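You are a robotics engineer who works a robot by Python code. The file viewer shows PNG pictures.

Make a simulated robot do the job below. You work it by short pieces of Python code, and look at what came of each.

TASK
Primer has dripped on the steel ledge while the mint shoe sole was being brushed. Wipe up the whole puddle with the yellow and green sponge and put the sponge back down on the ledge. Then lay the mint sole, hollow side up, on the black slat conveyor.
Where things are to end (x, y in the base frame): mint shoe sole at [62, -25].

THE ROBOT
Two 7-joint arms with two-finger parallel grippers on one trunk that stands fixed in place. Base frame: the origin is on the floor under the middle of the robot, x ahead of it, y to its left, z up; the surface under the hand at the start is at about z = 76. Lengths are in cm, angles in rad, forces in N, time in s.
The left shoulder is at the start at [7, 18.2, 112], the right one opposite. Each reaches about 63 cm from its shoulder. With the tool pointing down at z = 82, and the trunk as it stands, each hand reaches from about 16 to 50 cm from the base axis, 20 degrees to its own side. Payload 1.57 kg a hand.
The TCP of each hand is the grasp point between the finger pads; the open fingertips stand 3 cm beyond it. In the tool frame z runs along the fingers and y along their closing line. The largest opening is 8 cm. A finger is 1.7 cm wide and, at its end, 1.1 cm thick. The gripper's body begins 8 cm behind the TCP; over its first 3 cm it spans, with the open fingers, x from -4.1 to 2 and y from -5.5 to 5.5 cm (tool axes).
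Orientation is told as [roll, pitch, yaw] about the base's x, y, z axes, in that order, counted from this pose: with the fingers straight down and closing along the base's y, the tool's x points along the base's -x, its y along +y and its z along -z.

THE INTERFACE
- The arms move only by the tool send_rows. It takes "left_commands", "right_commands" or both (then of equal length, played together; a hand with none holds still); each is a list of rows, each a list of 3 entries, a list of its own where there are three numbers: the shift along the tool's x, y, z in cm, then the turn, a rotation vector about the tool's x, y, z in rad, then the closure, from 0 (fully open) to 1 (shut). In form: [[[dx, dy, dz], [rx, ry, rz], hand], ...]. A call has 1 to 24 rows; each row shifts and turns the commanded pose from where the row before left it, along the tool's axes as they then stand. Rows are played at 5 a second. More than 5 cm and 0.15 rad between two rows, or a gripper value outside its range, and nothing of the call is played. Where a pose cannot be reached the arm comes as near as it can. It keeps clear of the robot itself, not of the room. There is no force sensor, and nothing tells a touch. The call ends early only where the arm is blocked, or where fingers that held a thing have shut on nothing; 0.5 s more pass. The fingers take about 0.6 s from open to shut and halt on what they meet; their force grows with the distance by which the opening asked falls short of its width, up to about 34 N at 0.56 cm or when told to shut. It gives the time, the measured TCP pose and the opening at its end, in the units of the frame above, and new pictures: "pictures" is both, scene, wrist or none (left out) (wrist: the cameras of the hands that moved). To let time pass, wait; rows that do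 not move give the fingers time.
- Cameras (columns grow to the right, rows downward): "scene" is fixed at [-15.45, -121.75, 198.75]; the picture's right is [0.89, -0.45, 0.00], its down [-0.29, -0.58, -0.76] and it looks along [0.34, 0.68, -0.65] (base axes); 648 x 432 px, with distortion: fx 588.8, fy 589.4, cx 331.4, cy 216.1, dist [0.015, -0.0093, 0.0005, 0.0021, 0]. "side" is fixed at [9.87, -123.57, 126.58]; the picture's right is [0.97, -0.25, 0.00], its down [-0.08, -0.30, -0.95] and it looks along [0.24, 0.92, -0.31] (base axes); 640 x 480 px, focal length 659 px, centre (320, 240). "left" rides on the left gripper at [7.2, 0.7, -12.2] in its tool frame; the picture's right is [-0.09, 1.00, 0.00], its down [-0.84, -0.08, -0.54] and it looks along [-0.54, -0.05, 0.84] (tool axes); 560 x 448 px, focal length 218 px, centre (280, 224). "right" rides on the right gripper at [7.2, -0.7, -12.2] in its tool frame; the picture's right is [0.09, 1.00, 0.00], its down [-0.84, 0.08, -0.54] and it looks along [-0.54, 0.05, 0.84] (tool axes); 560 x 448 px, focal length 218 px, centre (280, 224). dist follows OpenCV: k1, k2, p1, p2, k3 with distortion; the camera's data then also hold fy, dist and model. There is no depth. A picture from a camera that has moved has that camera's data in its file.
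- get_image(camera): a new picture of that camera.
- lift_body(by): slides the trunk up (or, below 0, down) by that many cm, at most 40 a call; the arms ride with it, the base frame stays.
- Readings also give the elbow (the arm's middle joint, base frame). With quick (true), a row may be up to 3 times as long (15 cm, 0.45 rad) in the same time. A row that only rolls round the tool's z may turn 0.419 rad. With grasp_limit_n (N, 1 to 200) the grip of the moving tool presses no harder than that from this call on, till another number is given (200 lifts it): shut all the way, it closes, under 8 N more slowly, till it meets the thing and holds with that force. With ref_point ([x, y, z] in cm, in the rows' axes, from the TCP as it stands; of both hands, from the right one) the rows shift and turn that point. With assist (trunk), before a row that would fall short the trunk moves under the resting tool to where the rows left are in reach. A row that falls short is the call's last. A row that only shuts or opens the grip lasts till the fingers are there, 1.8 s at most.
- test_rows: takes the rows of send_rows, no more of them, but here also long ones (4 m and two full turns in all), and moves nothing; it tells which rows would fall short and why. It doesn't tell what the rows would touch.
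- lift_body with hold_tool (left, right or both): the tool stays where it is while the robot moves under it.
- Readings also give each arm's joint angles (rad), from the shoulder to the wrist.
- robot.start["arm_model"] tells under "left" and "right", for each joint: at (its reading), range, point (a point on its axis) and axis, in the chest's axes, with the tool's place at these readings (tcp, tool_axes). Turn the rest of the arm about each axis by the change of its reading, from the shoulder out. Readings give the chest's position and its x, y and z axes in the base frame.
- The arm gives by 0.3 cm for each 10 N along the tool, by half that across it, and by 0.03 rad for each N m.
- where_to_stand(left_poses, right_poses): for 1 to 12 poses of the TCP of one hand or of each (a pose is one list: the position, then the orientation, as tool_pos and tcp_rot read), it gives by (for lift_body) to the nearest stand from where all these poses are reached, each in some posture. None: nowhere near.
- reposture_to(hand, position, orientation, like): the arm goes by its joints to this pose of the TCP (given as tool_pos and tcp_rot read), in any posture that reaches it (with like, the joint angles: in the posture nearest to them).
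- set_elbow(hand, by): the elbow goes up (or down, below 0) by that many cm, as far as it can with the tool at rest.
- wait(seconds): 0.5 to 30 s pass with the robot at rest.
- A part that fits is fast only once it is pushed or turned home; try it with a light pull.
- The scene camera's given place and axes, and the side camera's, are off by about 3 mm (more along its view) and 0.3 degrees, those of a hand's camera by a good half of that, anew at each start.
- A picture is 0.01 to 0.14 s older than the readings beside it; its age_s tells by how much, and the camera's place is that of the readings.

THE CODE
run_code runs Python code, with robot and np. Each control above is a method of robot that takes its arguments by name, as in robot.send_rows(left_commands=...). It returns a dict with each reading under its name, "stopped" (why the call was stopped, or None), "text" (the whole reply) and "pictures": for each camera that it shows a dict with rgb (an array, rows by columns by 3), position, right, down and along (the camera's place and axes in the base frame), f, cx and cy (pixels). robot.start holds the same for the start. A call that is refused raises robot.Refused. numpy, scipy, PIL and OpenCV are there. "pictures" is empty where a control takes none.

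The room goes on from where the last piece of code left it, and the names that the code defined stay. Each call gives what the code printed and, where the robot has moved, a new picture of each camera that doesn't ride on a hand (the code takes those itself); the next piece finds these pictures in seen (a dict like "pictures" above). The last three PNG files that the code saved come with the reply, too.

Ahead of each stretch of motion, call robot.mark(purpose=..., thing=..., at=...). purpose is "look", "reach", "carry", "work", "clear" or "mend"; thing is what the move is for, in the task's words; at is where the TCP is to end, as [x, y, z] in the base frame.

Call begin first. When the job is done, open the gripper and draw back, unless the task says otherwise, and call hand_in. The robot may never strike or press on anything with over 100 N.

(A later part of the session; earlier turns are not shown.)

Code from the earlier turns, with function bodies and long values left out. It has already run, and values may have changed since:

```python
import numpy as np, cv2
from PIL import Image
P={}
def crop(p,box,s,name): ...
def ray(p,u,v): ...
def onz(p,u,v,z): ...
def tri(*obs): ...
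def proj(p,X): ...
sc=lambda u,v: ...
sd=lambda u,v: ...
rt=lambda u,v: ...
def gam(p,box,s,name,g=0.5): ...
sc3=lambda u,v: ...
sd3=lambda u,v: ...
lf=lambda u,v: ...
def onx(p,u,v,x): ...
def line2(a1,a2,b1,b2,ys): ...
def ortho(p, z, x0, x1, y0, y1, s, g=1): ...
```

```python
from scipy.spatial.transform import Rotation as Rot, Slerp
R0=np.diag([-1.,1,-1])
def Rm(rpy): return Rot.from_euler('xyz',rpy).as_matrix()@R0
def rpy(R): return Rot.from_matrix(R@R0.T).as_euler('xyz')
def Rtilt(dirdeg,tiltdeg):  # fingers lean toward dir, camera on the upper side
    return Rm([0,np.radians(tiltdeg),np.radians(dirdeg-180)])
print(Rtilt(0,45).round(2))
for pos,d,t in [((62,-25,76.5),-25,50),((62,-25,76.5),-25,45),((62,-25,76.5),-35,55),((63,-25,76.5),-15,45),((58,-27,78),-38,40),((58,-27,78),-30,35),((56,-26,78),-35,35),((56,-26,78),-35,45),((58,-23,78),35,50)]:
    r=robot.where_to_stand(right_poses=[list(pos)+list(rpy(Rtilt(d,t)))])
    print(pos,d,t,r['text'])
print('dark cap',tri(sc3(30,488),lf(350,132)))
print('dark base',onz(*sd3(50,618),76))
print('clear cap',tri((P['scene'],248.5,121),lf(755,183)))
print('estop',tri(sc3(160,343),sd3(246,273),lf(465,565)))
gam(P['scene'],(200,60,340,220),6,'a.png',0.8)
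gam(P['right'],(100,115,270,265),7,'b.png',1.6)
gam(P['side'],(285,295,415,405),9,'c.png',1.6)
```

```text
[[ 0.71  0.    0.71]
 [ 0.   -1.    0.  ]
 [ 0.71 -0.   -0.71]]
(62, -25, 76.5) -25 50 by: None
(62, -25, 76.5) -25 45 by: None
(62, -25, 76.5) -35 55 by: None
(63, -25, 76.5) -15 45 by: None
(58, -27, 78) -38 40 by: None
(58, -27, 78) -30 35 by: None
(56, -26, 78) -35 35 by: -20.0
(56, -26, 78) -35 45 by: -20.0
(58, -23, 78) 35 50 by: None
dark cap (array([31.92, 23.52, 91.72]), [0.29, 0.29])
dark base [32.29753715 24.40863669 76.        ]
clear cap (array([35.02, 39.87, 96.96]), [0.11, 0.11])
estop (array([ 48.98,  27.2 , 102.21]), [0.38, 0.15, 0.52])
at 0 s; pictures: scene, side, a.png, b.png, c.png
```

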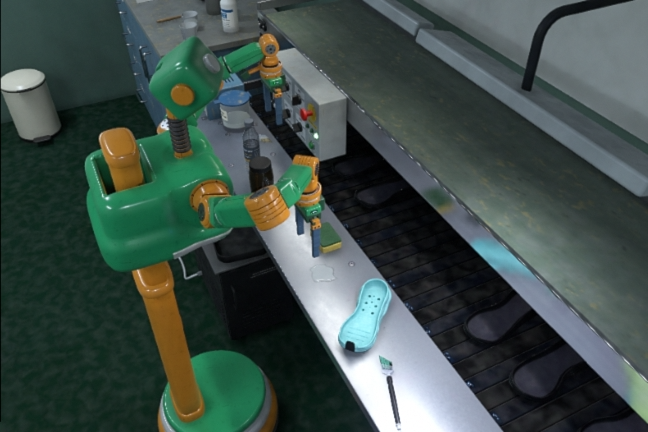

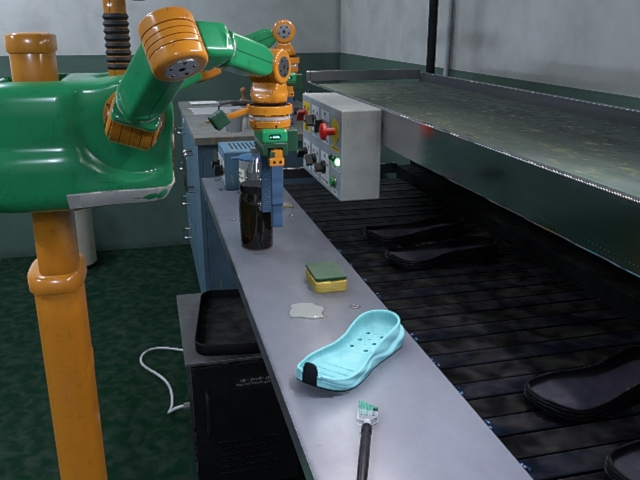

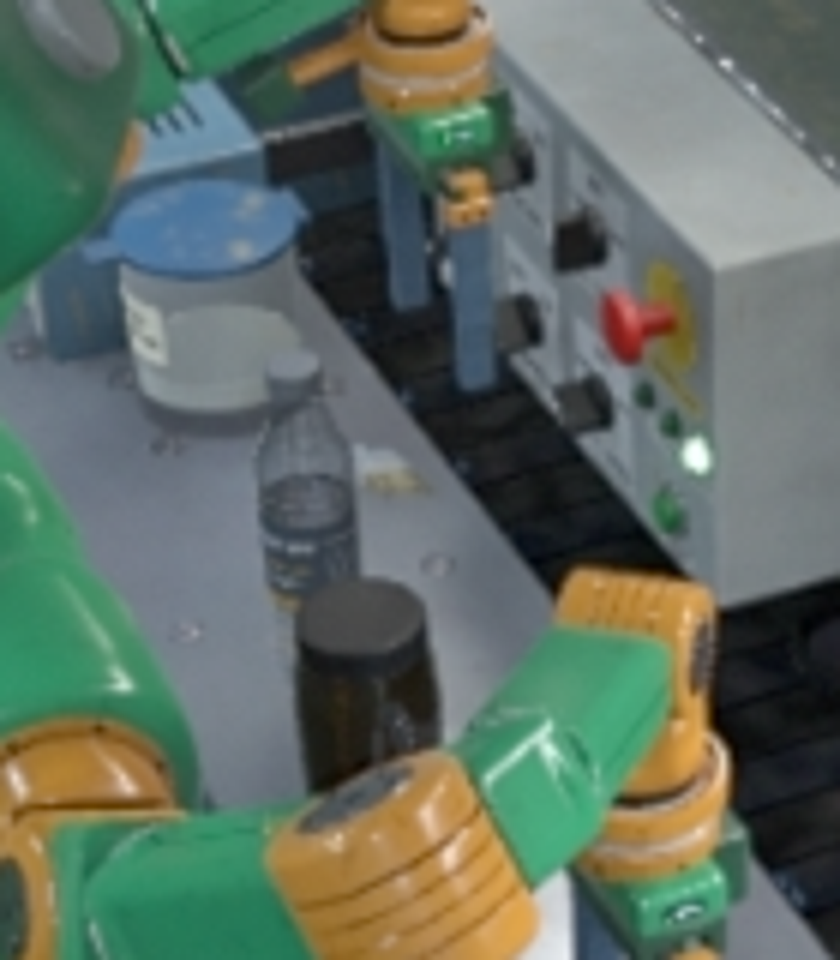

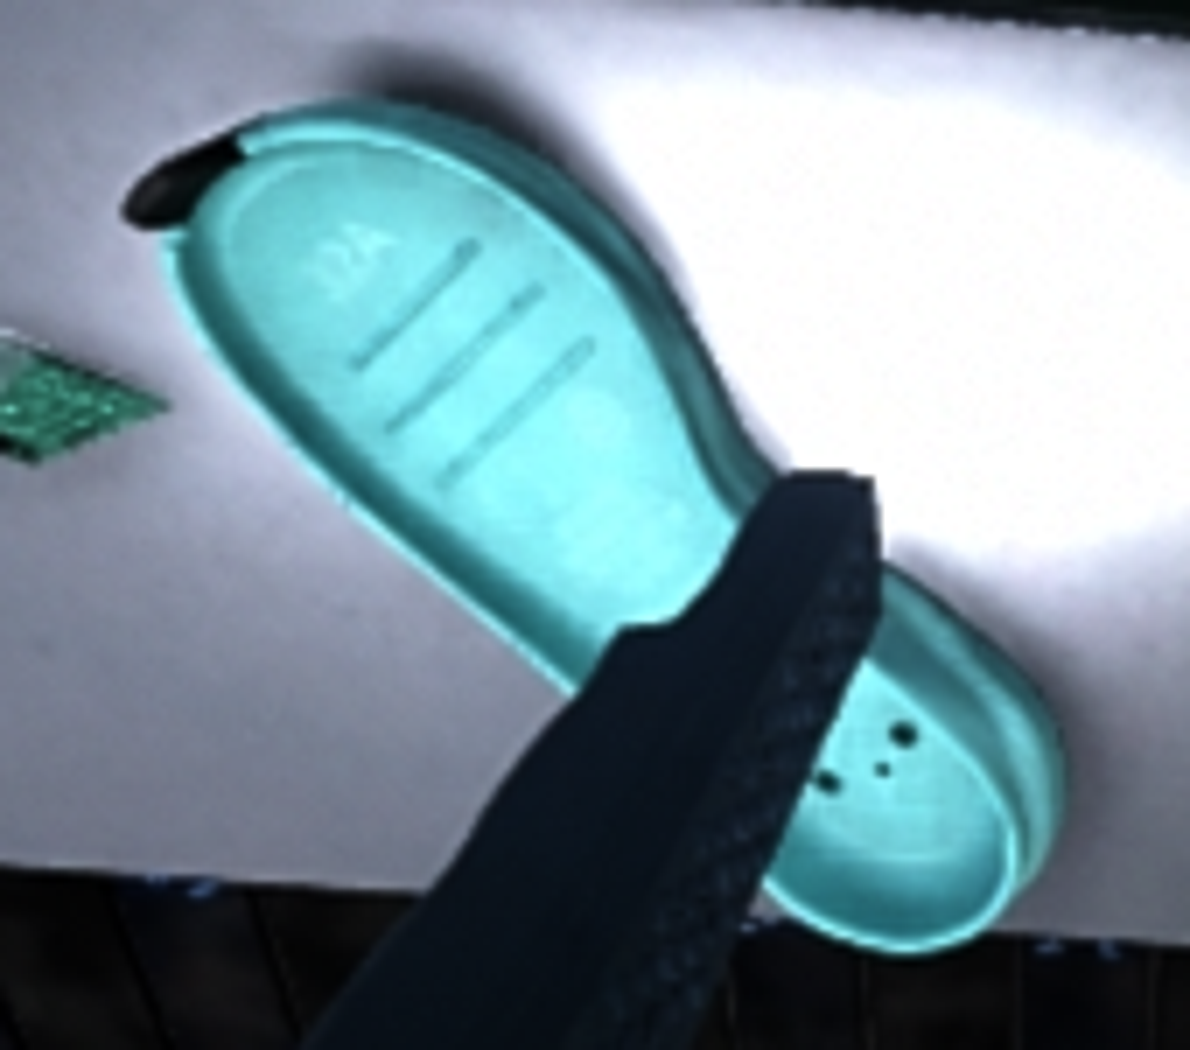

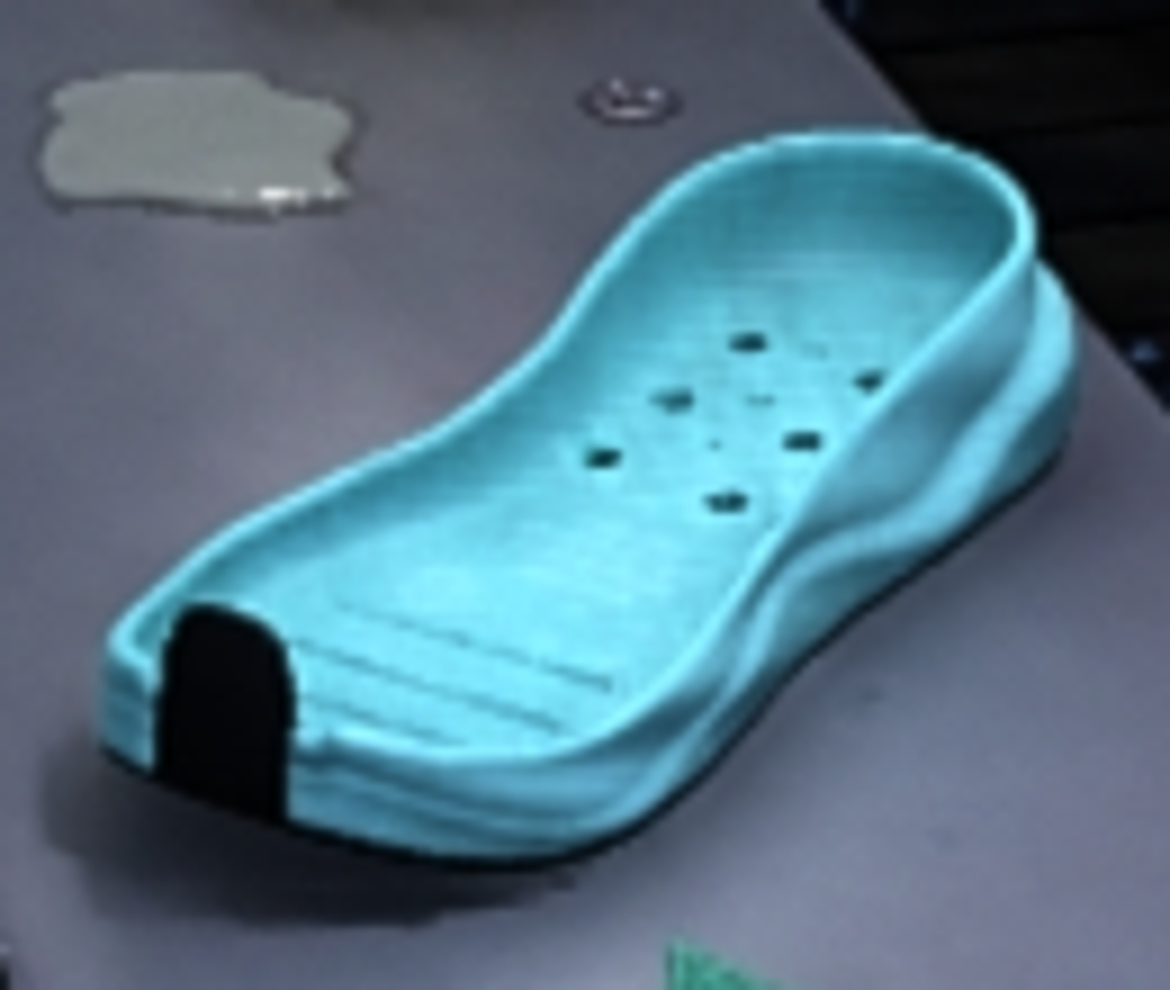

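```python
AM=robot.start['arm_model']
def fk(hand,q):
    m=AM[hand];R=np.eye(3);t=np.zeros(3);pts=[]
    for i in range(7):
        p=np.array(m['point'][i]);a=np.array(m['axis'][i]);a/=np.linalg.norm(a)
        pts.append(R@p+t)
        Ri=Rot.from_rotvec(a*(q[i]-m['at'][i])).as_matrix()
        t=t+R@(p-Ri@p);R=R@Ri
    return R@np.array(m['tcp'])+t,R@np.array(m['tool_axes']).T,np.array(pts)
q=np.array(AM['right']['at'])
for e in [0.035,0.1,0.2,0.3,0.4,0.6,0.8,1.0]:
    q2=q.copy();q2[3]=e;_,_,pts=fk('right',q2);print(e,np.linalg.norm(pts[5]-pts[1]).round(2))
S=robot.start
cmd={'right':[np.array(S['right_tool_pos']),Rm(S['right_tcp_rot'])],'left':[np.array(S['left_tool_pos']),Rm(S['left_tcp_rot'])]}
def rows_from(poses,start):
    p,R=start;out=[]
    for pp,RR,g in poses:
        out.append([list(map(float,R.T@(np.array(pp)-p))),list(map(float,Rot.from_matrix(R.T@RR).as_rotvec())),float(g)])
        p,R=np.array(pp,float),RR
    return out
Rs=Rm([0,0,-np.pi/2])
print(robot.test_rows(right_commands=rows_from([((41.7,-3.05,87),Rs,0),((41.7,-3.05,79.8),Rs,0),((35,-5,79.8),Rs,0),((33,-20,79.8),Rs,0)],cmd['right']))['text'])
# reach at shoulder level (as if trunk lowered by 20)
for x in [58,59,60,61,62,63]:
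    R=Rtilt(-25,50);p=np.array([x,-25,98.5]);w=p-21*R[:,2]
    print(x,np.linalg.norm(w-[6.92,-18.14,112]).round(1),robot.test_rows(right_commands=rows_from([((41.7,-3.05,87),Rs,0),((45,-25,98),R,0),(p,R,0)],cmd['right']))['text'])
```

```text
0.035 42.06
0.1 42.16
0.2 42.23
0.3 42.19
0.4 42.04
0.6 41.44
0.8 40.42
1.0 39.01
right hand would fall short: row 1, 2, 3, 4 (row 1: joint 1, 2 at its end (1 is at the shoulder); short by 12.0 cm and 0.716 rad; another posture of the arm reaches the last pose; with assist the robot looks for a place from which the rows are in reach)
58 36.5 right hand would fall short: row 1, 2, 3 (row 1: joint 1, 2 at its end (1 is at the shoulder); short by 12.0 cm and 0.716 rad; another posture of the arm reaches the last pose; with assist the robot looks for a place from which the rows are in reach)
59 37.5 right hand would fall short: row 1, 2, 3 (row 1: joint 1, 2 at its end (1 is at the shoulder); short by 12.0 cm and 0.716 rad; another posture of the arm reaches the last pose; with assist the robot looks for a place from which the rows are in reach)
60 38.5 right hand would fall short: row 1, 2, 3 (row 1: joint 1, 2 at its end (1 is at the shoulder); short by 12.0 cm and 0.716 rad; another posture of the arm reaches the last pose; with assist the robot looks for a place from which the rows are in reach)
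61 39.5 right hand would fall short: row 1, 2, 3 (row 1: joint 1, 2 at its end (1 is at the shoulder); short by 12.0 cm and 0.716 rad; another posture of the arm reaches the last pose; with assist the robot looks for a place from which the rows are in reach)
62 40.5 right hand would fall short: row 1, 2, 3 (row 1: joint 1, 2 at its end (1 is at the shoulder); short by 12.0 cm and 0.716 rad; another posture of the arm reaches the last pose; with assist the robot looks for a place from which the rows are in reach)
63 41.5 right hand would fall short: row 1, 2, 3 (row 1: joint 1, 2 at its end (1 is at the shoulder); short by 12.0 cm and 0.716 rad; another posture of the arm reaches the last pose; with assist the robot looks for a place from which the rows are in reach)
at 0 s; pictures: scene, side
```

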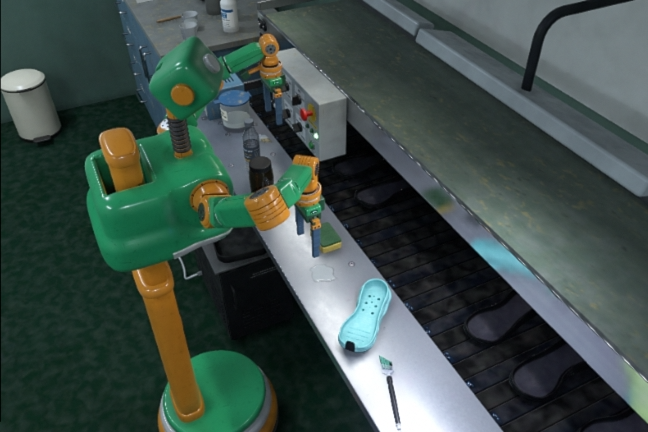

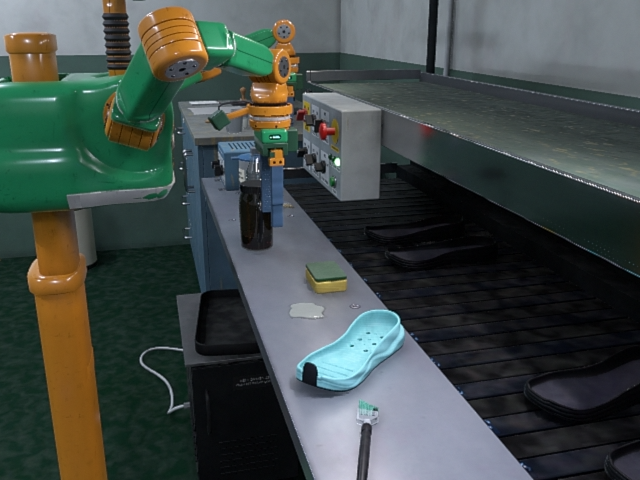

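```python
from scipy.optimize import least_squares
CH=np.array(S['chest position']);CA=np.array(S['chest axes']).T
print(CA@fk('right',S['right_joint angles'])[0]+CH, CA.T@fk('right',S['right_joint angles'])[0]+CH,S['right_tool_pos'])
def ik(hand,p,R,q0,dz=0,w=0.0):
    rg=np.array(AM[hand]['range']);pc=np.array(p)-CH-[0.3,0,dz]
    def f(q):
        t,Rq,_=fk(hand,q)
        return np.r_[t-pc,20*Rot.from_matrix(R.T@Rq).as_rotvec(),w*(q-q0)]
    s=least_squares(f,np.clip(q0,rg[:,0]+.03,rg[:,1]-.03),bounds=(rg[:,0]+.02,rg[:,1]-.02),max_nfev=60)
    return s.x,np.linalg.norm(s.fun[:6])
def allik(hand,p,R,dz=0,n=40):
    rg=np.array(AM[hand]['range']);rs=np.random.RandomState(0);out=[]
    for i in range(n):
        q,e=ik(hand,p,R,rs.uniform(rg[:,0],rg[:,1]),dz)
        if e<0.05: out.append(q)
    out.sort(key=lambda q:(np.sign(q[5]),q[0]))
    for q in out: print('  ',q.round(2),'elbow',(fk(hand,q)[2][3]+CH+[0,0,dz]).round(0),'margin',np.minimum(q-rg[:,0],rg[:,1]-q).min().round(2))
np.set_printoptions(suppress=True,linewidth=160)
print('sponge -90');allik('right',(41.7,-3,86),Rs)
print('sole');allik('right',(37,-35,80),Rtilt(41,45),-15)
print('place');allik('right',(58,-26,77),Rtilt(-30,45),-15)
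```

```text
[ 27.36947727 -21.93066464  99.18121228] [ 27.43952003 -21.9146717   99.30308481] [27.84, -21.96, 99.21]
sponge -90
   [ 0.93 -0.16 -0.54  1.12  0.37 -1.99  2.19] elbow [ 25. -13. 101.] margin 0.02
   [ 0.93 -0.16 -0.54  1.12  0.37 -1.99  2.19] elbow [ 25. -13. 101.] margin 0.02
   [ 1.02 -0.05 -0.77  1.12  0.66 -1.91  2.33] elbow [ 26. -15. 102.] margin 0.1
   [ 1.13  0.04 -1.01  1.12  0.92 -1.8   2.44] elbow [ 27. -17. 104.] margin 0.2
   [ 1.17  0.06 -1.1   1.12  1.01 -1.76  2.47] elbow [ 28. -18. 104.] margin 0.25
   [ 1.22  0.08 -1.19  1.12  1.1  -1.71  2.5 ] elbow [ 28. -18. 105.] margin 0.3
   [ 1.28  0.11 -1.3   1.12  1.21 -1.65  2.53] elbow [ 28. -18. 106.] margin 0.36
   [ 1.49  0.12 -1.69  1.12  1.56 -1.42  2.57] elbow [ 29. -19. 110.] margin 0.43
   [ 1.57  0.11 -1.83  1.12  1.68 -1.34  2.57] elbow [ 29. -18. 111.] margin 0.43
   [ 0.97 -0.1  -0.66  1.12 -2.62  1.95 -0.88] elbow [ 26. -15. 101.] margin 0.05
   [ 1.09  0.01 -0.93  1.12 -2.31  1.84 -0.73] elbow [ 27. -17. 103.] margin 0.16
   [ 1.3   0.11 -1.34  1.12 -1.9   1.63 -0.61] elbow [ 28. -18. 107.] margin 0.38
   [ 1.33  0.12 -1.4   1.12 -1.84  1.59 -0.59] elbow [ 28. -19. 107.] margin 0.42
   [ 1.38  0.12 -1.48  1.12 -1.77  1.54 -0.58] elbow [ 28. -19. 108.] margin 0.46
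   [ 1.45  0.12 -1.62  1.12 -1.65  1.46 -0.57] elbow [ 29. -19. 109.] margin 0.53
   [ 1.51  0.12 -1.73  1.12 -1.55  1.4  -0.57] elbow [ 29. -19. 110.] margin 0.52
   [ 1.54  0.11 -1.78  1.12 -1.51  1.37 -0.57] elbow [ 29. -18. 111.] margin 0.52
   [ 1.67  0.07 -2.02  1.12 -1.28  1.23 -0.6 ] elbow [ 29. -18. 113.] margin 0.47
   [ 1.77  0.   -2.23  1.12 -1.04  1.1  -0.66] elbow [ 29. -16. 115.] margin 0.33
sole
   [-1.03  1.39  1.03  1.6   2.12 -1.09  2.14] elbow [  6. -40.  95.] margin 0.12
   [-0.59  1.31  0.74  1.6   1.97 -1.2   2.2 ] elbow [  6. -40.  93.] margin 0.56
   [-0.25  2.16 -0.6   1.6  -2.83 -0.79  1.22] elbow [ 11. -37. 107.] margin 0.03
   [-0.    1.    0.6   1.6   1.58 -1.6   2.29] elbow [  9. -37.  86.] margin 0.41
   [ 0.2   1.88 -0.66  1.6   2.78 -0.8   1.72] elbow [  8. -39. 103.] margin 0.08
   [ 0.69  1.76 -0.95  1.6   2.47 -0.89  1.93] elbow [  6. -40. 100.] margin 0.39
   [ 0.73  1.76 -0.98  1.6   2.46 -0.89  1.94] elbow [  6. -40.  99.] margin 0.41
   [ 0.77  1.75 -1.02  1.6   2.44 -0.9   1.95] elbow [  6. -40.  99.] margin 0.42
   [ 0.8   1.75 -1.04  1.6   2.43 -0.91  1.96] elbow [  6. -40.  99.] margin 0.43
   [ 1.69  0.22  1.77  1.6  -1.21 -1.98  0.68] elbow [ 28. -25.  99.] margin 0.03
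   [ 1.7   0.22  1.77  1.6  -1.22 -1.97  0.68] elbow [ 28. -25.  99.] margin 0.03
   [ 1.79  0.24  1.85  1.6  -1.33 -1.87  0.65] elbow [ 27. -26. 101.] margin 0.13
   [ 2.2   0.43  2.18  1.6  -1.76 -1.41  0.63] elbow [ 23. -29. 107.] margin 0.39
   [-0.73  1.35  0.82  1.6  -1.11  1.15 -0.96] elbow [  6. -40.  94.] margin 0.42
   [-0.7   1.34  0.8   1.6  -1.13  1.16 -0.96] elbow [  6. -40.  93.] margin 0.45
   [-0.45  1.26  0.66  1.6  -1.24  1.27 -0.91] elbow [  6. -39.  91.] margin 0.71
   [-0.42  1.25  0.65  1.6  -1.25  1.28 -0.91] elbow [  6. -39.  91.] margin 0.73
   [-0.41  1.25  0.65  1.6  -1.26  1.28 -0.91] elbow [  6. -39.  91.] margin 0.73
   [-0.35  2.24 -0.63  1.6   0.51  0.83 -2.06] elbow [ 13. -36. 108.] margin 0.32
   [ 0.33  0.72  0.72  1.6  -1.93  1.98 -0.92] elbow [ 14. -34.  83.] margin 0.03
   [ 0.46  1.8  -0.8   1.6  -0.56  0.85 -1.28] elbow [  7. -40. 101.] margin 0.76
   [ 0.5   1.8  -0.83  1.6  -0.59  0.86 -1.27] elbow [  7. -40. 101.] margin 0.77
   [ 0.66  1.77 -0.94  1.6  -0.66  0.88 -1.22] elbow [  6. -40. 100.] margin 0.8
   [ 0.83  1.75 -1.06  1.6  -0.72  0.91 -1.18] elbow [  6. -40.  99.] margin 0.82
   [ 0.85  1.75 -1.08  1.6  -0.73  0.91 -1.18] elbow [  6. -40.  99.] margin 0.82
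   [ 0.92  1.74 -1.14  1.6  -0.75  0.92 -1.16] elbow [  6. -40.  99.] margin 0.83
   [ 1.1   1.73 -1.27  1.6  -0.79  0.94 -1.13] elbow [  6. -40.  98.] margin 0.84
   [ 1.32  1.72 -1.46  1.6  -0.85  0.97 -1.1 ] elbow [  6. -40.  97.] margin 0.84
   [ 1.69  1.72 -1.77  1.6  -0.93  1.02 -1.06] elbow [  6. -40.  96.] margin 0.8
   [ 1.71  0.22  1.78  1.6   1.91  1.96 -2.47] elbow [ 28. -25.  99.] margin 0.05
   [ 2.82  0.92  2.52  1.6   0.46  0.82 -2.03] elbow [ 13. -36. 108.] margin 0.04
place
   [ 0.91 -0.03  0.07  1.09 -0.42 -1.29 -2.7 ] elbow [ 26. -18.  85.] margin 0.3
   [ 1.01  0.32 -0.58  1.09  0.11 -1.35 -2.31] elbow [ 26. -24.  87.] margin 0.66
   [ 1.02 -0.31  0.62  1.09 -0.83 -1.1  -2.98] elbow [ 26. -13.  87.] margin 0.02
   [ 1.02  0.34 -0.63  1.09  0.14 -1.35 -2.28] elbow [ 26. -24.  88.] margin 0.66
   [ 1.04  0.37 -0.7   1.09  0.19 -1.34 -2.24] elbow [ 26. -25.  88.] margin 0.67
   [ 1.07  0.39 -0.78  1.09  0.25 -1.33 -2.2 ] elbow [ 26. -25.  88.] margin 0.68
   [ 1.19  0.48 -1.07  1.09  0.45 -1.28 -2.05] elbow [ 26. -26.  91.] margin 0.73
   [ 1.24  0.5  -1.18  1.09  0.51 -1.26 -2.01] elbow [ 26. -27.  91.] margin 0.75
   [ 1.3   0.52 -1.29  1.09  0.58 -1.23 -1.96] elbow [ 26. -27.  92.] margin 0.78
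   [ 1.3   0.52 -1.31  1.09  0.59 -1.22 -1.95] elbow [ 26. -27.  92.] margin 0.78
   [ 1.31  0.52 -1.31  1.09  0.59 -1.22 -1.95] elbow [ 26. -27.  92.] margin 0.78
   [ 1.49  0.53 -1.67  1.09  0.8  -1.11 -1.81] elbow [ 27. -27.  95.] margin 0.89
   [ 0.91  0.05 -0.07  1.09  2.83  1.32  0.52] elbow [ 26. -19.  85.] margin 0.03
   [ 0.92 -0.09  0.18  1.09  2.64  1.26  0.38] elbow [ 26. -17.  86.] margin 0.22
   [ 0.93 -0.11  0.22  1.09  2.6   1.25  0.35] elbow [ 26. -16.  86.] margin 0.26
   [ 1.08 -0.38  0.8   1.09  2.19  1.02  0.09] elbow [ 26. -12.  89.] margin 0.02
   [ 1.08 -0.38  0.81  1.09  2.19  1.02  0.09] elbow [ 26. -12.  89.] margin 0.02
   [ 1.14  0.45 -0.95  1.09 -2.78  1.3   1.03] elbow [ 26. -26.  90.] margin 0.08
   [ 1.26  0.5  -1.21  1.09 -2.61  1.25  1.15] elbow [ 26. -27.  92.] margin 0.25
   [ 1.29  0.51 -1.28  1.09 -2.56  1.23  1.18] elbow [ 26. -27.  92.] margin 0.3
   [ 1.57  0.52 -1.84  1.09 -2.24  1.06  1.39] elbow [ 27. -27.  96.] margin 0.62
   [ 1.84 -0.32  2.48  1.09  0.63  0.26  0.29] elbow [ 28. -12. 101.] margin 0.08
   [ 1.85 -0.31  2.52  1.09  0.53  0.25  0.36] elbow [ 28. -13. 101.] margin 0.05
at 0 s; pictures: none, as the robot has not moved
```

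```python
q0=np.array(S['right_joint angles'])
q1,e=ik('right',(41.7,-3.05,86),Rs,np.array([1.45,0.12,-1.62,1.12,-1.65,1.46,-0.57]))
for s in np.linspace(0,1,11):
    t,R,pts=fk('right',q0+(q1-q0)*s);print((t+CH).round(1),R[:,2].round(2),(pts[3]+CH).round(0),(pts[5]+CH).round(0))
```

```text
[ 27.4 -21.9  99.2] [ 0.  0. -1.] [ 13. -36. 124.] [ 27. -22. 120.]
[ 29.6 -25.   99.1] [ 0.08  0.14 -0.99] [ 10. -38. 120.] [ 28. -28. 120.]
[ 31.  -27.   97.5] [ 0.14  0.27 -0.95] [  9. -40. 116.] [ 28. -33. 118.]
[ 32.3 -27.1  94.7] [ 0.16  0.4  -0.9 ] [  9. -40. 112.] [ 29. -35. 114.]
[ 33.7 -24.9  91.6] [ 0.14  0.51 -0.85] [ 11. -39. 108.] [ 31. -36. 109.]
[ 35.2 -20.8  88.8] [ 0.07  0.59 -0.81] [ 14. -38. 105.] [ 34. -33. 106.]
[ 36.3 -15.7  86.7] [-0.03  0.61 -0.79] [ 18. -35. 103.] [ 37. -29. 103.]
[ 37.  -10.6  85.4] [-0.13  0.56 -0.82] [ 22. -31. 102.] [ 40. -22. 103.]
[37.7 -6.5 84.8] [-0.18  0.43 -0.88] [ 25. -27. 104.] [ 41. -16. 103.]
[38.9 -4.  84.8] [-0.14  0.24 -0.96] [ 27. -23. 106.] [ 42.  -9. 105.]
[41.4 -3.  86. ] [ 0.  0. -1.] [ 29. -19. 109.] [ 41.  -3. 107.]
at 0 s; pictures: none, as the robot has not moved
```

```python
pg=np.array([41.7,-3.05,89.0])
q1,e=ik('right',pg,Rs,np.array([1.55,0.15,-1.62,1.2,-1.55,1.46,-0.57]));print(q1,e)
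print(min((fk('right',q0+(q1-q0)*s)[0]+CH)[2] for s in np.linspace(0,1,21)))
robot.mark(purpose='reach',thing='yellow and green sponge',at=[41.7,-3.05,79.8])
r=robot.reposture_to(hand='right',position=list(pg),orientation=[0,0,-np.pi/2],like=list(map(float,q1)))
print(r['text'])
cmd['right']=[pg.copy(),Rs.copy()]
W1=robot.get_image(camera='right')['pictures']['right']
crop(W1,(0,0,560,448),2,'a.png')
Image.fromarray(ortho(W1,79.1,32,52,-14,6,36)).save('b.png')
```

```text
[ 1.55542238  0.13673797 -1.64936431  1.14880193 -1.54951465  1.49244072 -0.55895362] 7.365258112184062e-11
87.51024449163432
time: 4.2
left_tool_pos: [41.01, 32.27, 103.46]
left_tcp_rot: [0.0, -0.001, 0.002]
left_opening: 7.99
left_joint angles: [1.918, 0.873, -1.541, 1.052, 1.621, -1.936, 0.194]
left_elbow: [21.98, 33.35, 117.21]
right_tool_pos: [41.63, -3.09, 88.98]
right_tcp_rot: [-0.002, 0.0, -1.569]
right_opening: 7.98
right_joint angles: [1.55, 0.145, -1.627, 1.164, -1.566, 1.508, -0.553]
right_elbow: [28.84, -19.03, 111.17]
trunk travel left (down, up): [-75.8, 18.2]
chest position: [0.34, 0.11, 112.02]
chest axes: [[1.0, 0.0, -0.0033], [0.0, 1.0, -0.0013], [0.0033, 0.0013, 1.0]]
at 4 s; pictures: scene, side, a.png, b.png
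```

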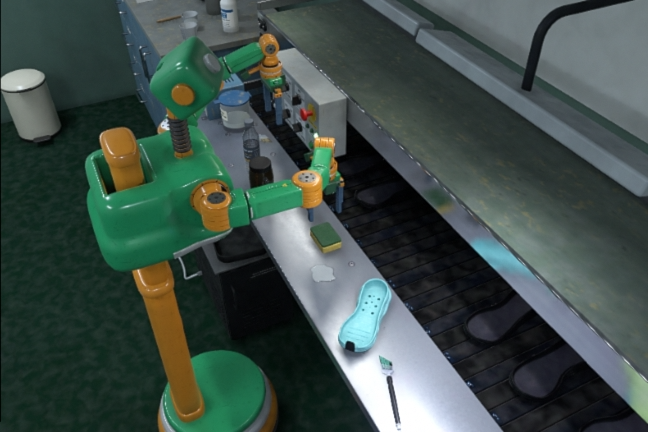

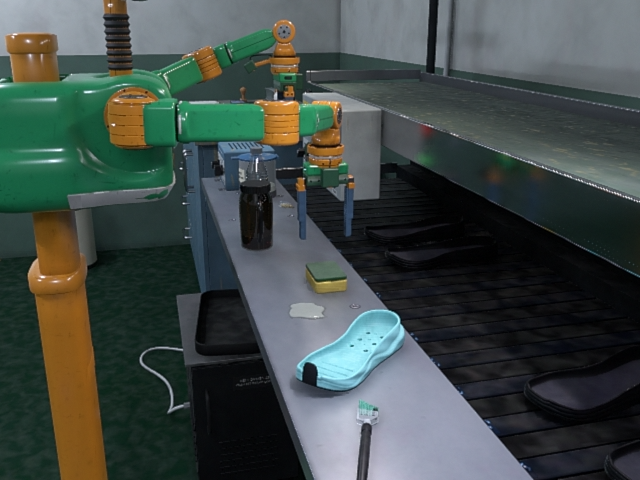

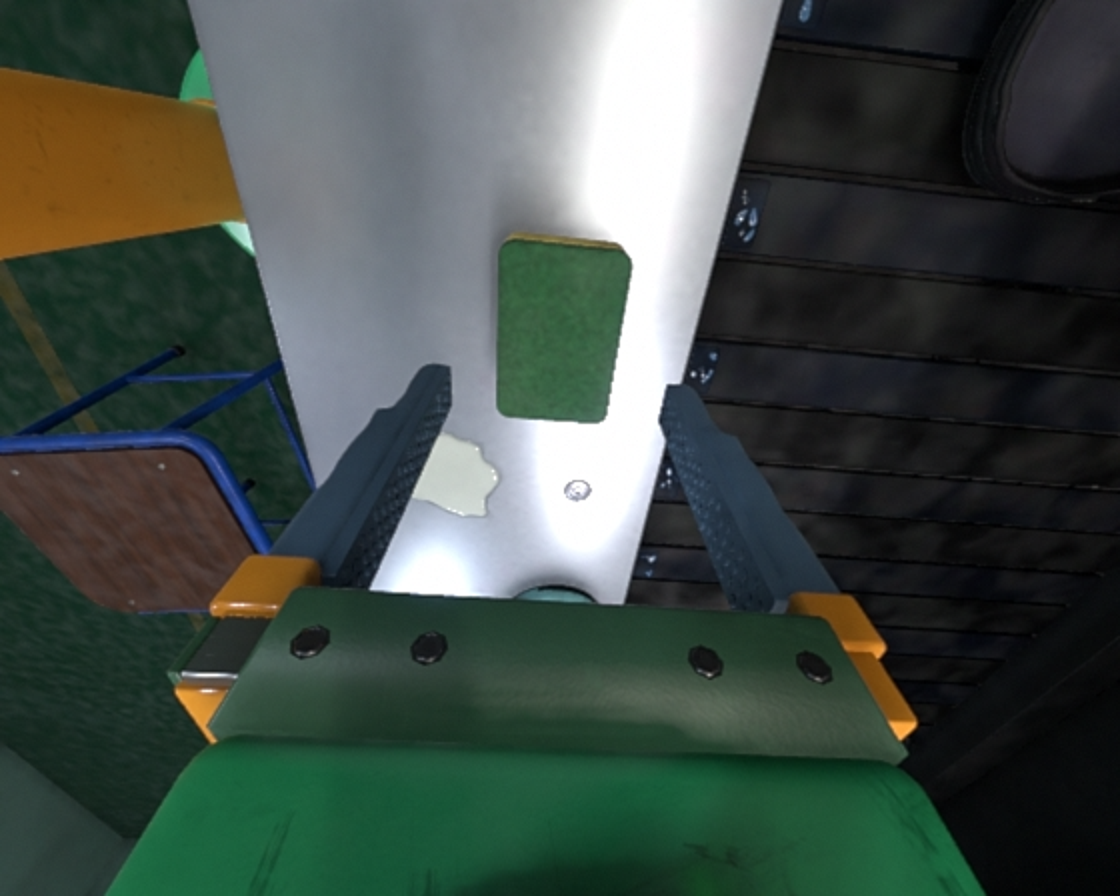

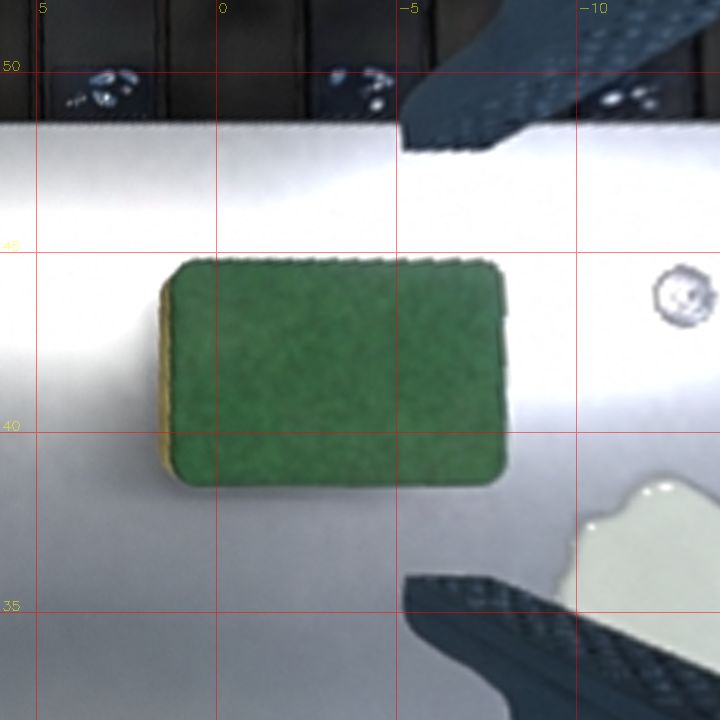

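```python
from scipy.interpolate import PchipInterpolator, CubicSpline
def ease(n):
    s=np.arange(1,n+1)/n;return 0.5-0.5*np.cos(np.pi*s)
def seg(a,b,n,g0,g1=None,e=True):
    g1=g0 if g1 is None else g1
    sl=Slerp([0,1],Rot.from_matrix([a[1],b[1]]))
    ss=np.clip(ease(n) if e else np.arange(1,n+1)/n,0,1)
    return [(np.array(a[0],float)*(1-s)+np.array(b[0],float)*s,sl(s).as_matrix(),g0+(g1-g0)*s) for s in ss]
def play(poses,hand='right',**kw):
    rows=rows_from(poses,cmd[hand])
    r=robot.send_rows(**{hand+'_commands':rows},**kw)
    cmd[hand]=[np.array(poses[-1][0],float),poses[-1][1]]
    print('stopped',r['stopped'],'t',r['time'],'pos',r[hand+'_tool_pos'],'cmd',cmd[hand][0].round(2),'rot',r[hand+'_tcp_rot'],'cmd',rpy(cmd[hand][1]).round(3),'open',r[hand+'_opening'],'q',r[hand+'_joint angles'],'elbow',r[hand+'_elbow'],'chest',r['chest position'])
    return r
def test(poses,hand='right'):
    print(robot.test_rows(**{hand+'_commands':rows_from(poses,cmd[hand])})['text'])
G=np.array([41.7,-3.25,79.85])
ps=seg(cmd['right'],(G,Rs),7,0)
test(ps)
r=play(ps)
r=play([(G,Rs,1)],grasp_limit_n=20,pictures='wrist')
W2=r['pictures']['right'];crop(W2,(0,0,560,448),2,'a.png')
crop(robot.get_image(camera='side')['pictures']['side'],(270,200,400,330),7,'b.png')
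```

```text
every row is in reach
stopped None t 6.1 pos [41.65, -3.14, 80.06] cmd [41.7  -3.25 79.85] rot [-0.004, -0.002, -1.569] cmd [ 0.     0.    -1.571] open 7.98 q [1.337, 0.08, -1.721, 0.995, -1.677, 1.306, -0.627] elbow [28.34, -17.84, 106.67] chest [0.34, 0.11, 112.02]
stopped None t 8.6 pos [41.62, -3.09, 80.06] cmd [41.7  -3.25 79.85] rot [-0.004, -0.002, -1.569] cmd [ 0.     0.    -1.571] open 2.94 q [1.337, 0.077, -1.721, 0.991, -1.677, 1.306, -0.627] elbow [28.34, -17.84, 106.67] chest [0.31, 0.11, 112.02]
at 9 s; pictures: scene, side, a.png, b.png
```

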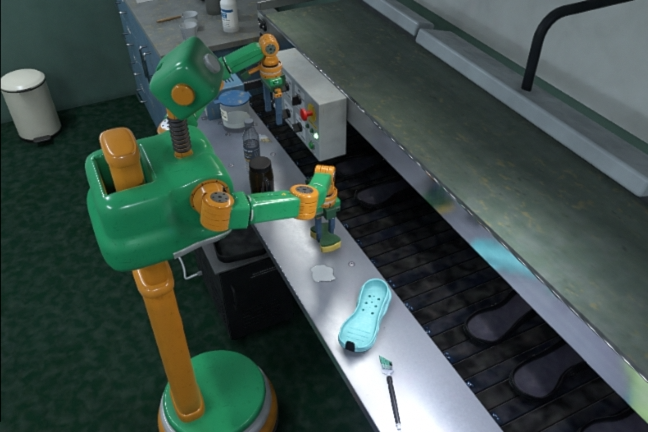

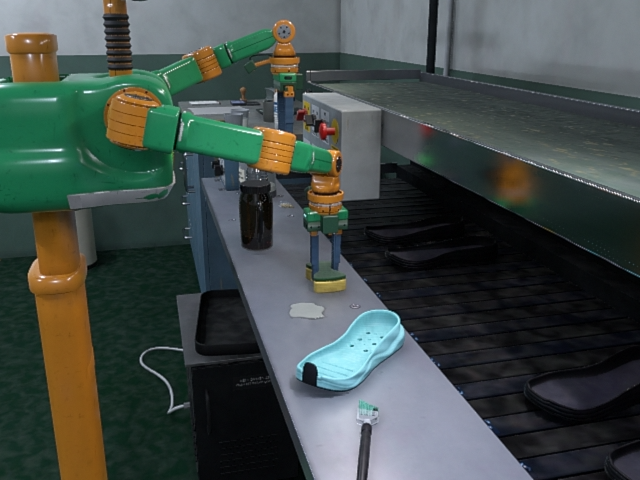

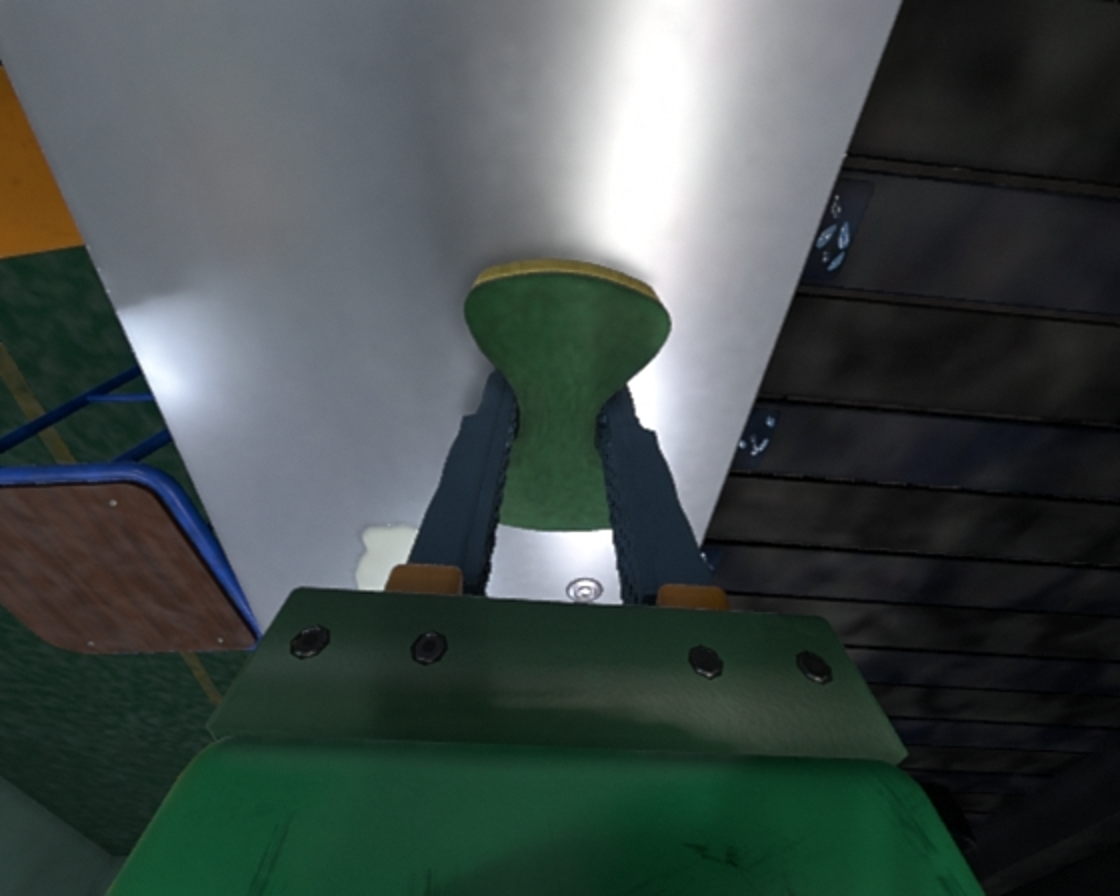

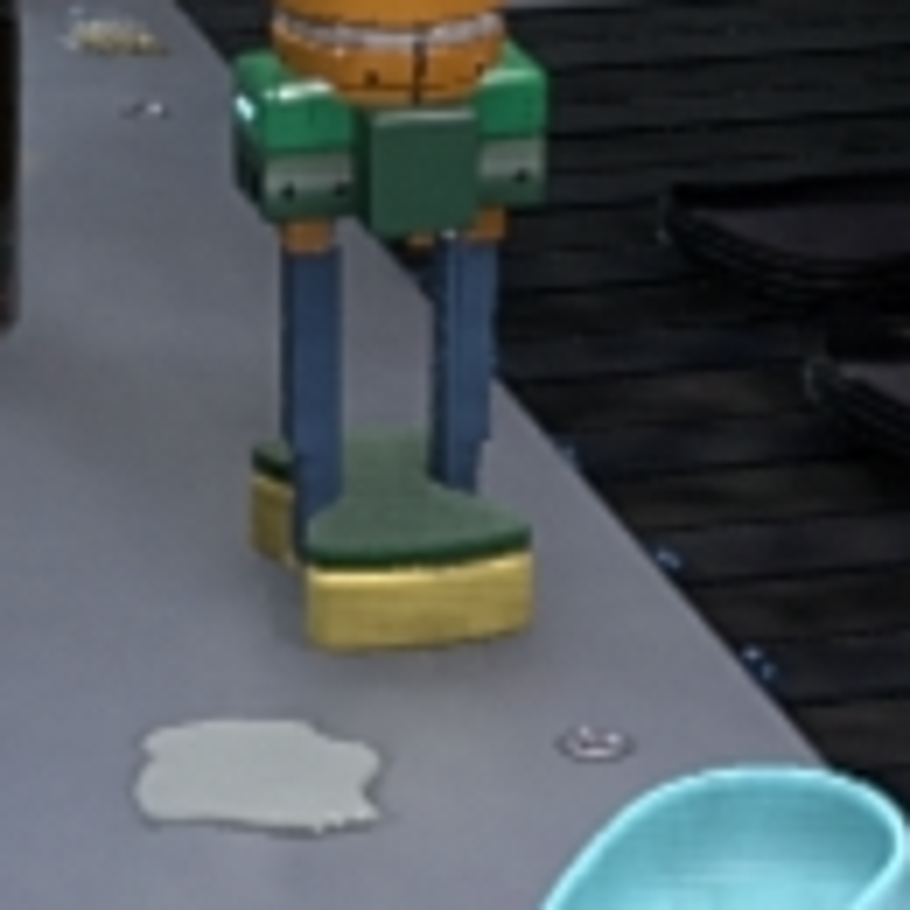

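```python
def spline(pts,n,R,g,e=True):
    pts=np.array(pts,float);d=np.r_[0,np.cumsum(np.linalg.norm(np.diff(pts,axis=0),axis=1))]
    f=PchipInterpolator(d/d[-1],pts)
    if e is True: ss=ease(n)
    else:
        v=np.minimum(1,np.minimum(np.arange(1,n+1),np.arange(n,0,-1))/3.);ss=np.cumsum(v)/v.sum()
    return [(f(min(s,1)),R,g) for s in ss]
gs=0.4;ZW=79.5
robot.mark(purpose='carry',thing='yellow and green sponge',at=[37,-5.6,ZW])
ps=[(G,Rs,0.55),(G,Rs,gs)]+spline([G,G+[-0.5,-0.2,1.4],(37.5,-5.3,81.2),(37,-5.6,ZW)],9,Rs,gs)
ps2=spline([(37,-5.6,ZW),(37,-18.5,ZW)],16,Rs,gs,e=False)
test(ps+ps2[1::2])
r=play(ps)
robot.mark(purpose='work',thing='puddle of primer',at=[37,-18.5,ZW])
r=play(ps2,pictures='wrist')
W3=r['pictures']['right'];crop(W3,(0,0,560,448),2,'a.png')
crop(robot.get_image(camera='side')['pictures']['side'],(260,230,390,360),7,'b.png')
```

```text
every row is in reach
stopped None t 11.1 pos [36.89, -5.58, 79.7] cmd [37.  -5.6 79.5] rot [0.0, 0.002, -1.571] cmd [ 0.     0.    -1.571] open 4.79 q [1.347, 0.314, -1.768, 1.471, -1.766, 1.288, -0.365] elbow [27.95, -22.95, 106.73] chest [0.29, 0.1, 112.03]
stopped None t 14.7 pos [36.85, -18.33, 79.6] cmd [ 37.  -18.5  79.5] rot [-0.001, 0.004, -1.571] cmd [ 0.     0.    -1.571] open 4.78 q [1.372, 0.782, -1.812, 1.651, -1.751, 1.203, -0.653] elbow [23.58, -31.99, 108.05] chest [0.35, 0.14, 112.02]
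at 15 s; pictures: scene, side, a.png, b.png
```

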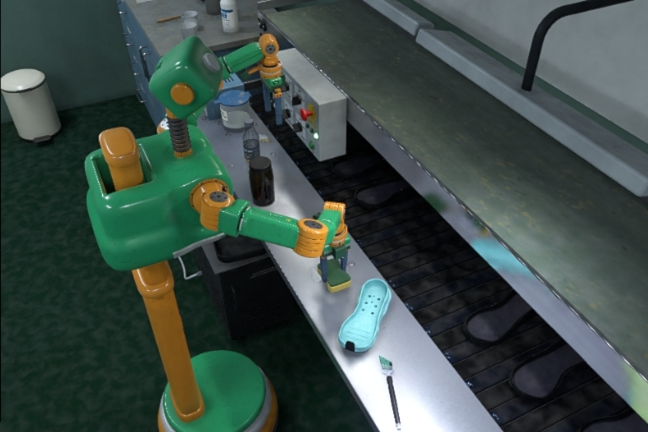

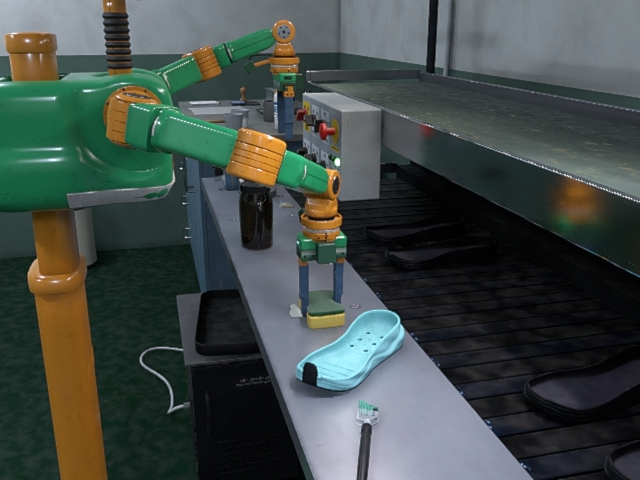

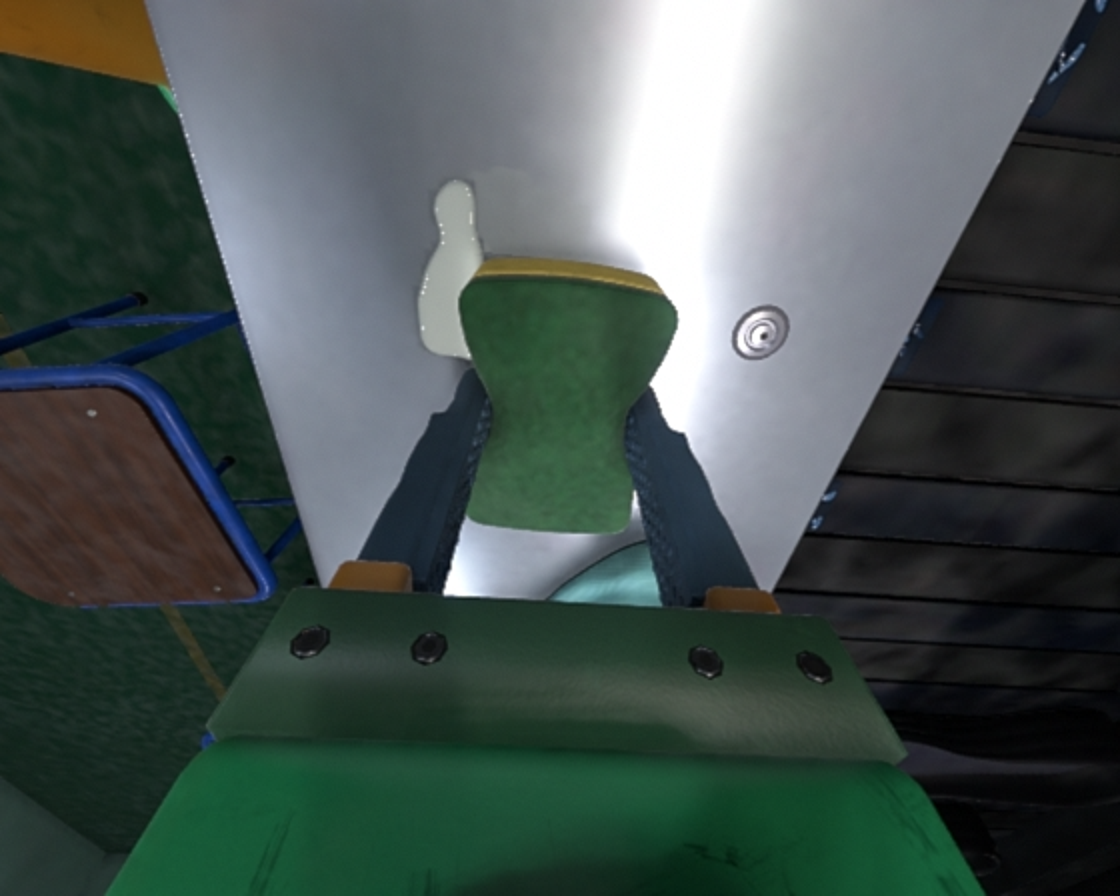

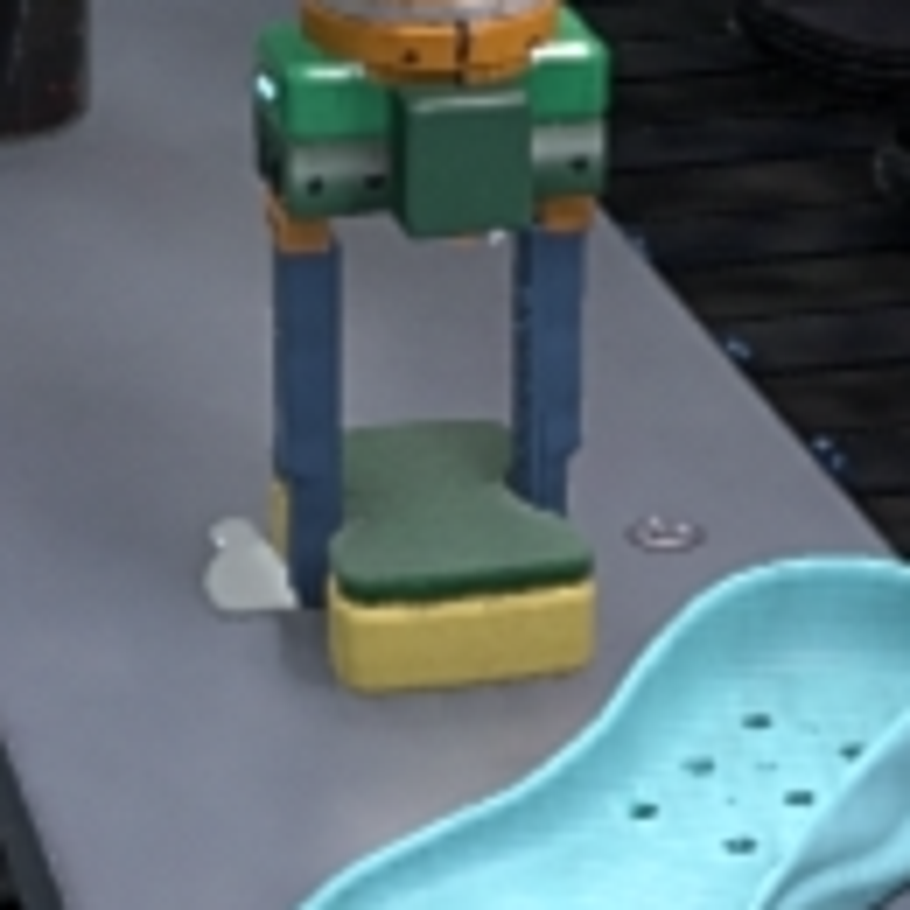

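```python
robot.mark(purpose='work',thing='puddle of primer',at=[33.5,-6,ZW])
ps=spline([(37,-18.5,ZW),(36.2,-19.8,ZW),(34.6,-20.1,ZW),(33.4,-18.8,ZW),(33.2,-15,ZW),(33.5,-6,ZW)],23,Rs,gs,e=False)
test(ps)
r=play(ps,pictures='wrist')
W4=r['pictures']['right'];crop(W4,(0,0,560,448),2,'a.png')
sdn=robot.get_image(camera='side')['pictures']['side'];scn=robot.get_image(camera='scene')['pictures']['scene']
crop(sdn,(260,230,390,360),7,'b.png')
crop(scn,(280,220,380,320),8,'c.png')
```

```text
every row is in reach
stopped None t 19.8 pos [33.37, -6.15, 79.57] cmd [33.5 -6.  79.5] rot [0.0, -0.003, -1.57] cmd [ 0.     0.    -1.571] open 4.78 q [1.337, 0.394, -1.798, 1.709, -1.84, 1.297, -0.195] elbow [27.55, -24.47, 106.82] chest [0.22, 0.14, 112.09]
at 20 s; pictures: scene, side, a.png, b.png, c.png
```

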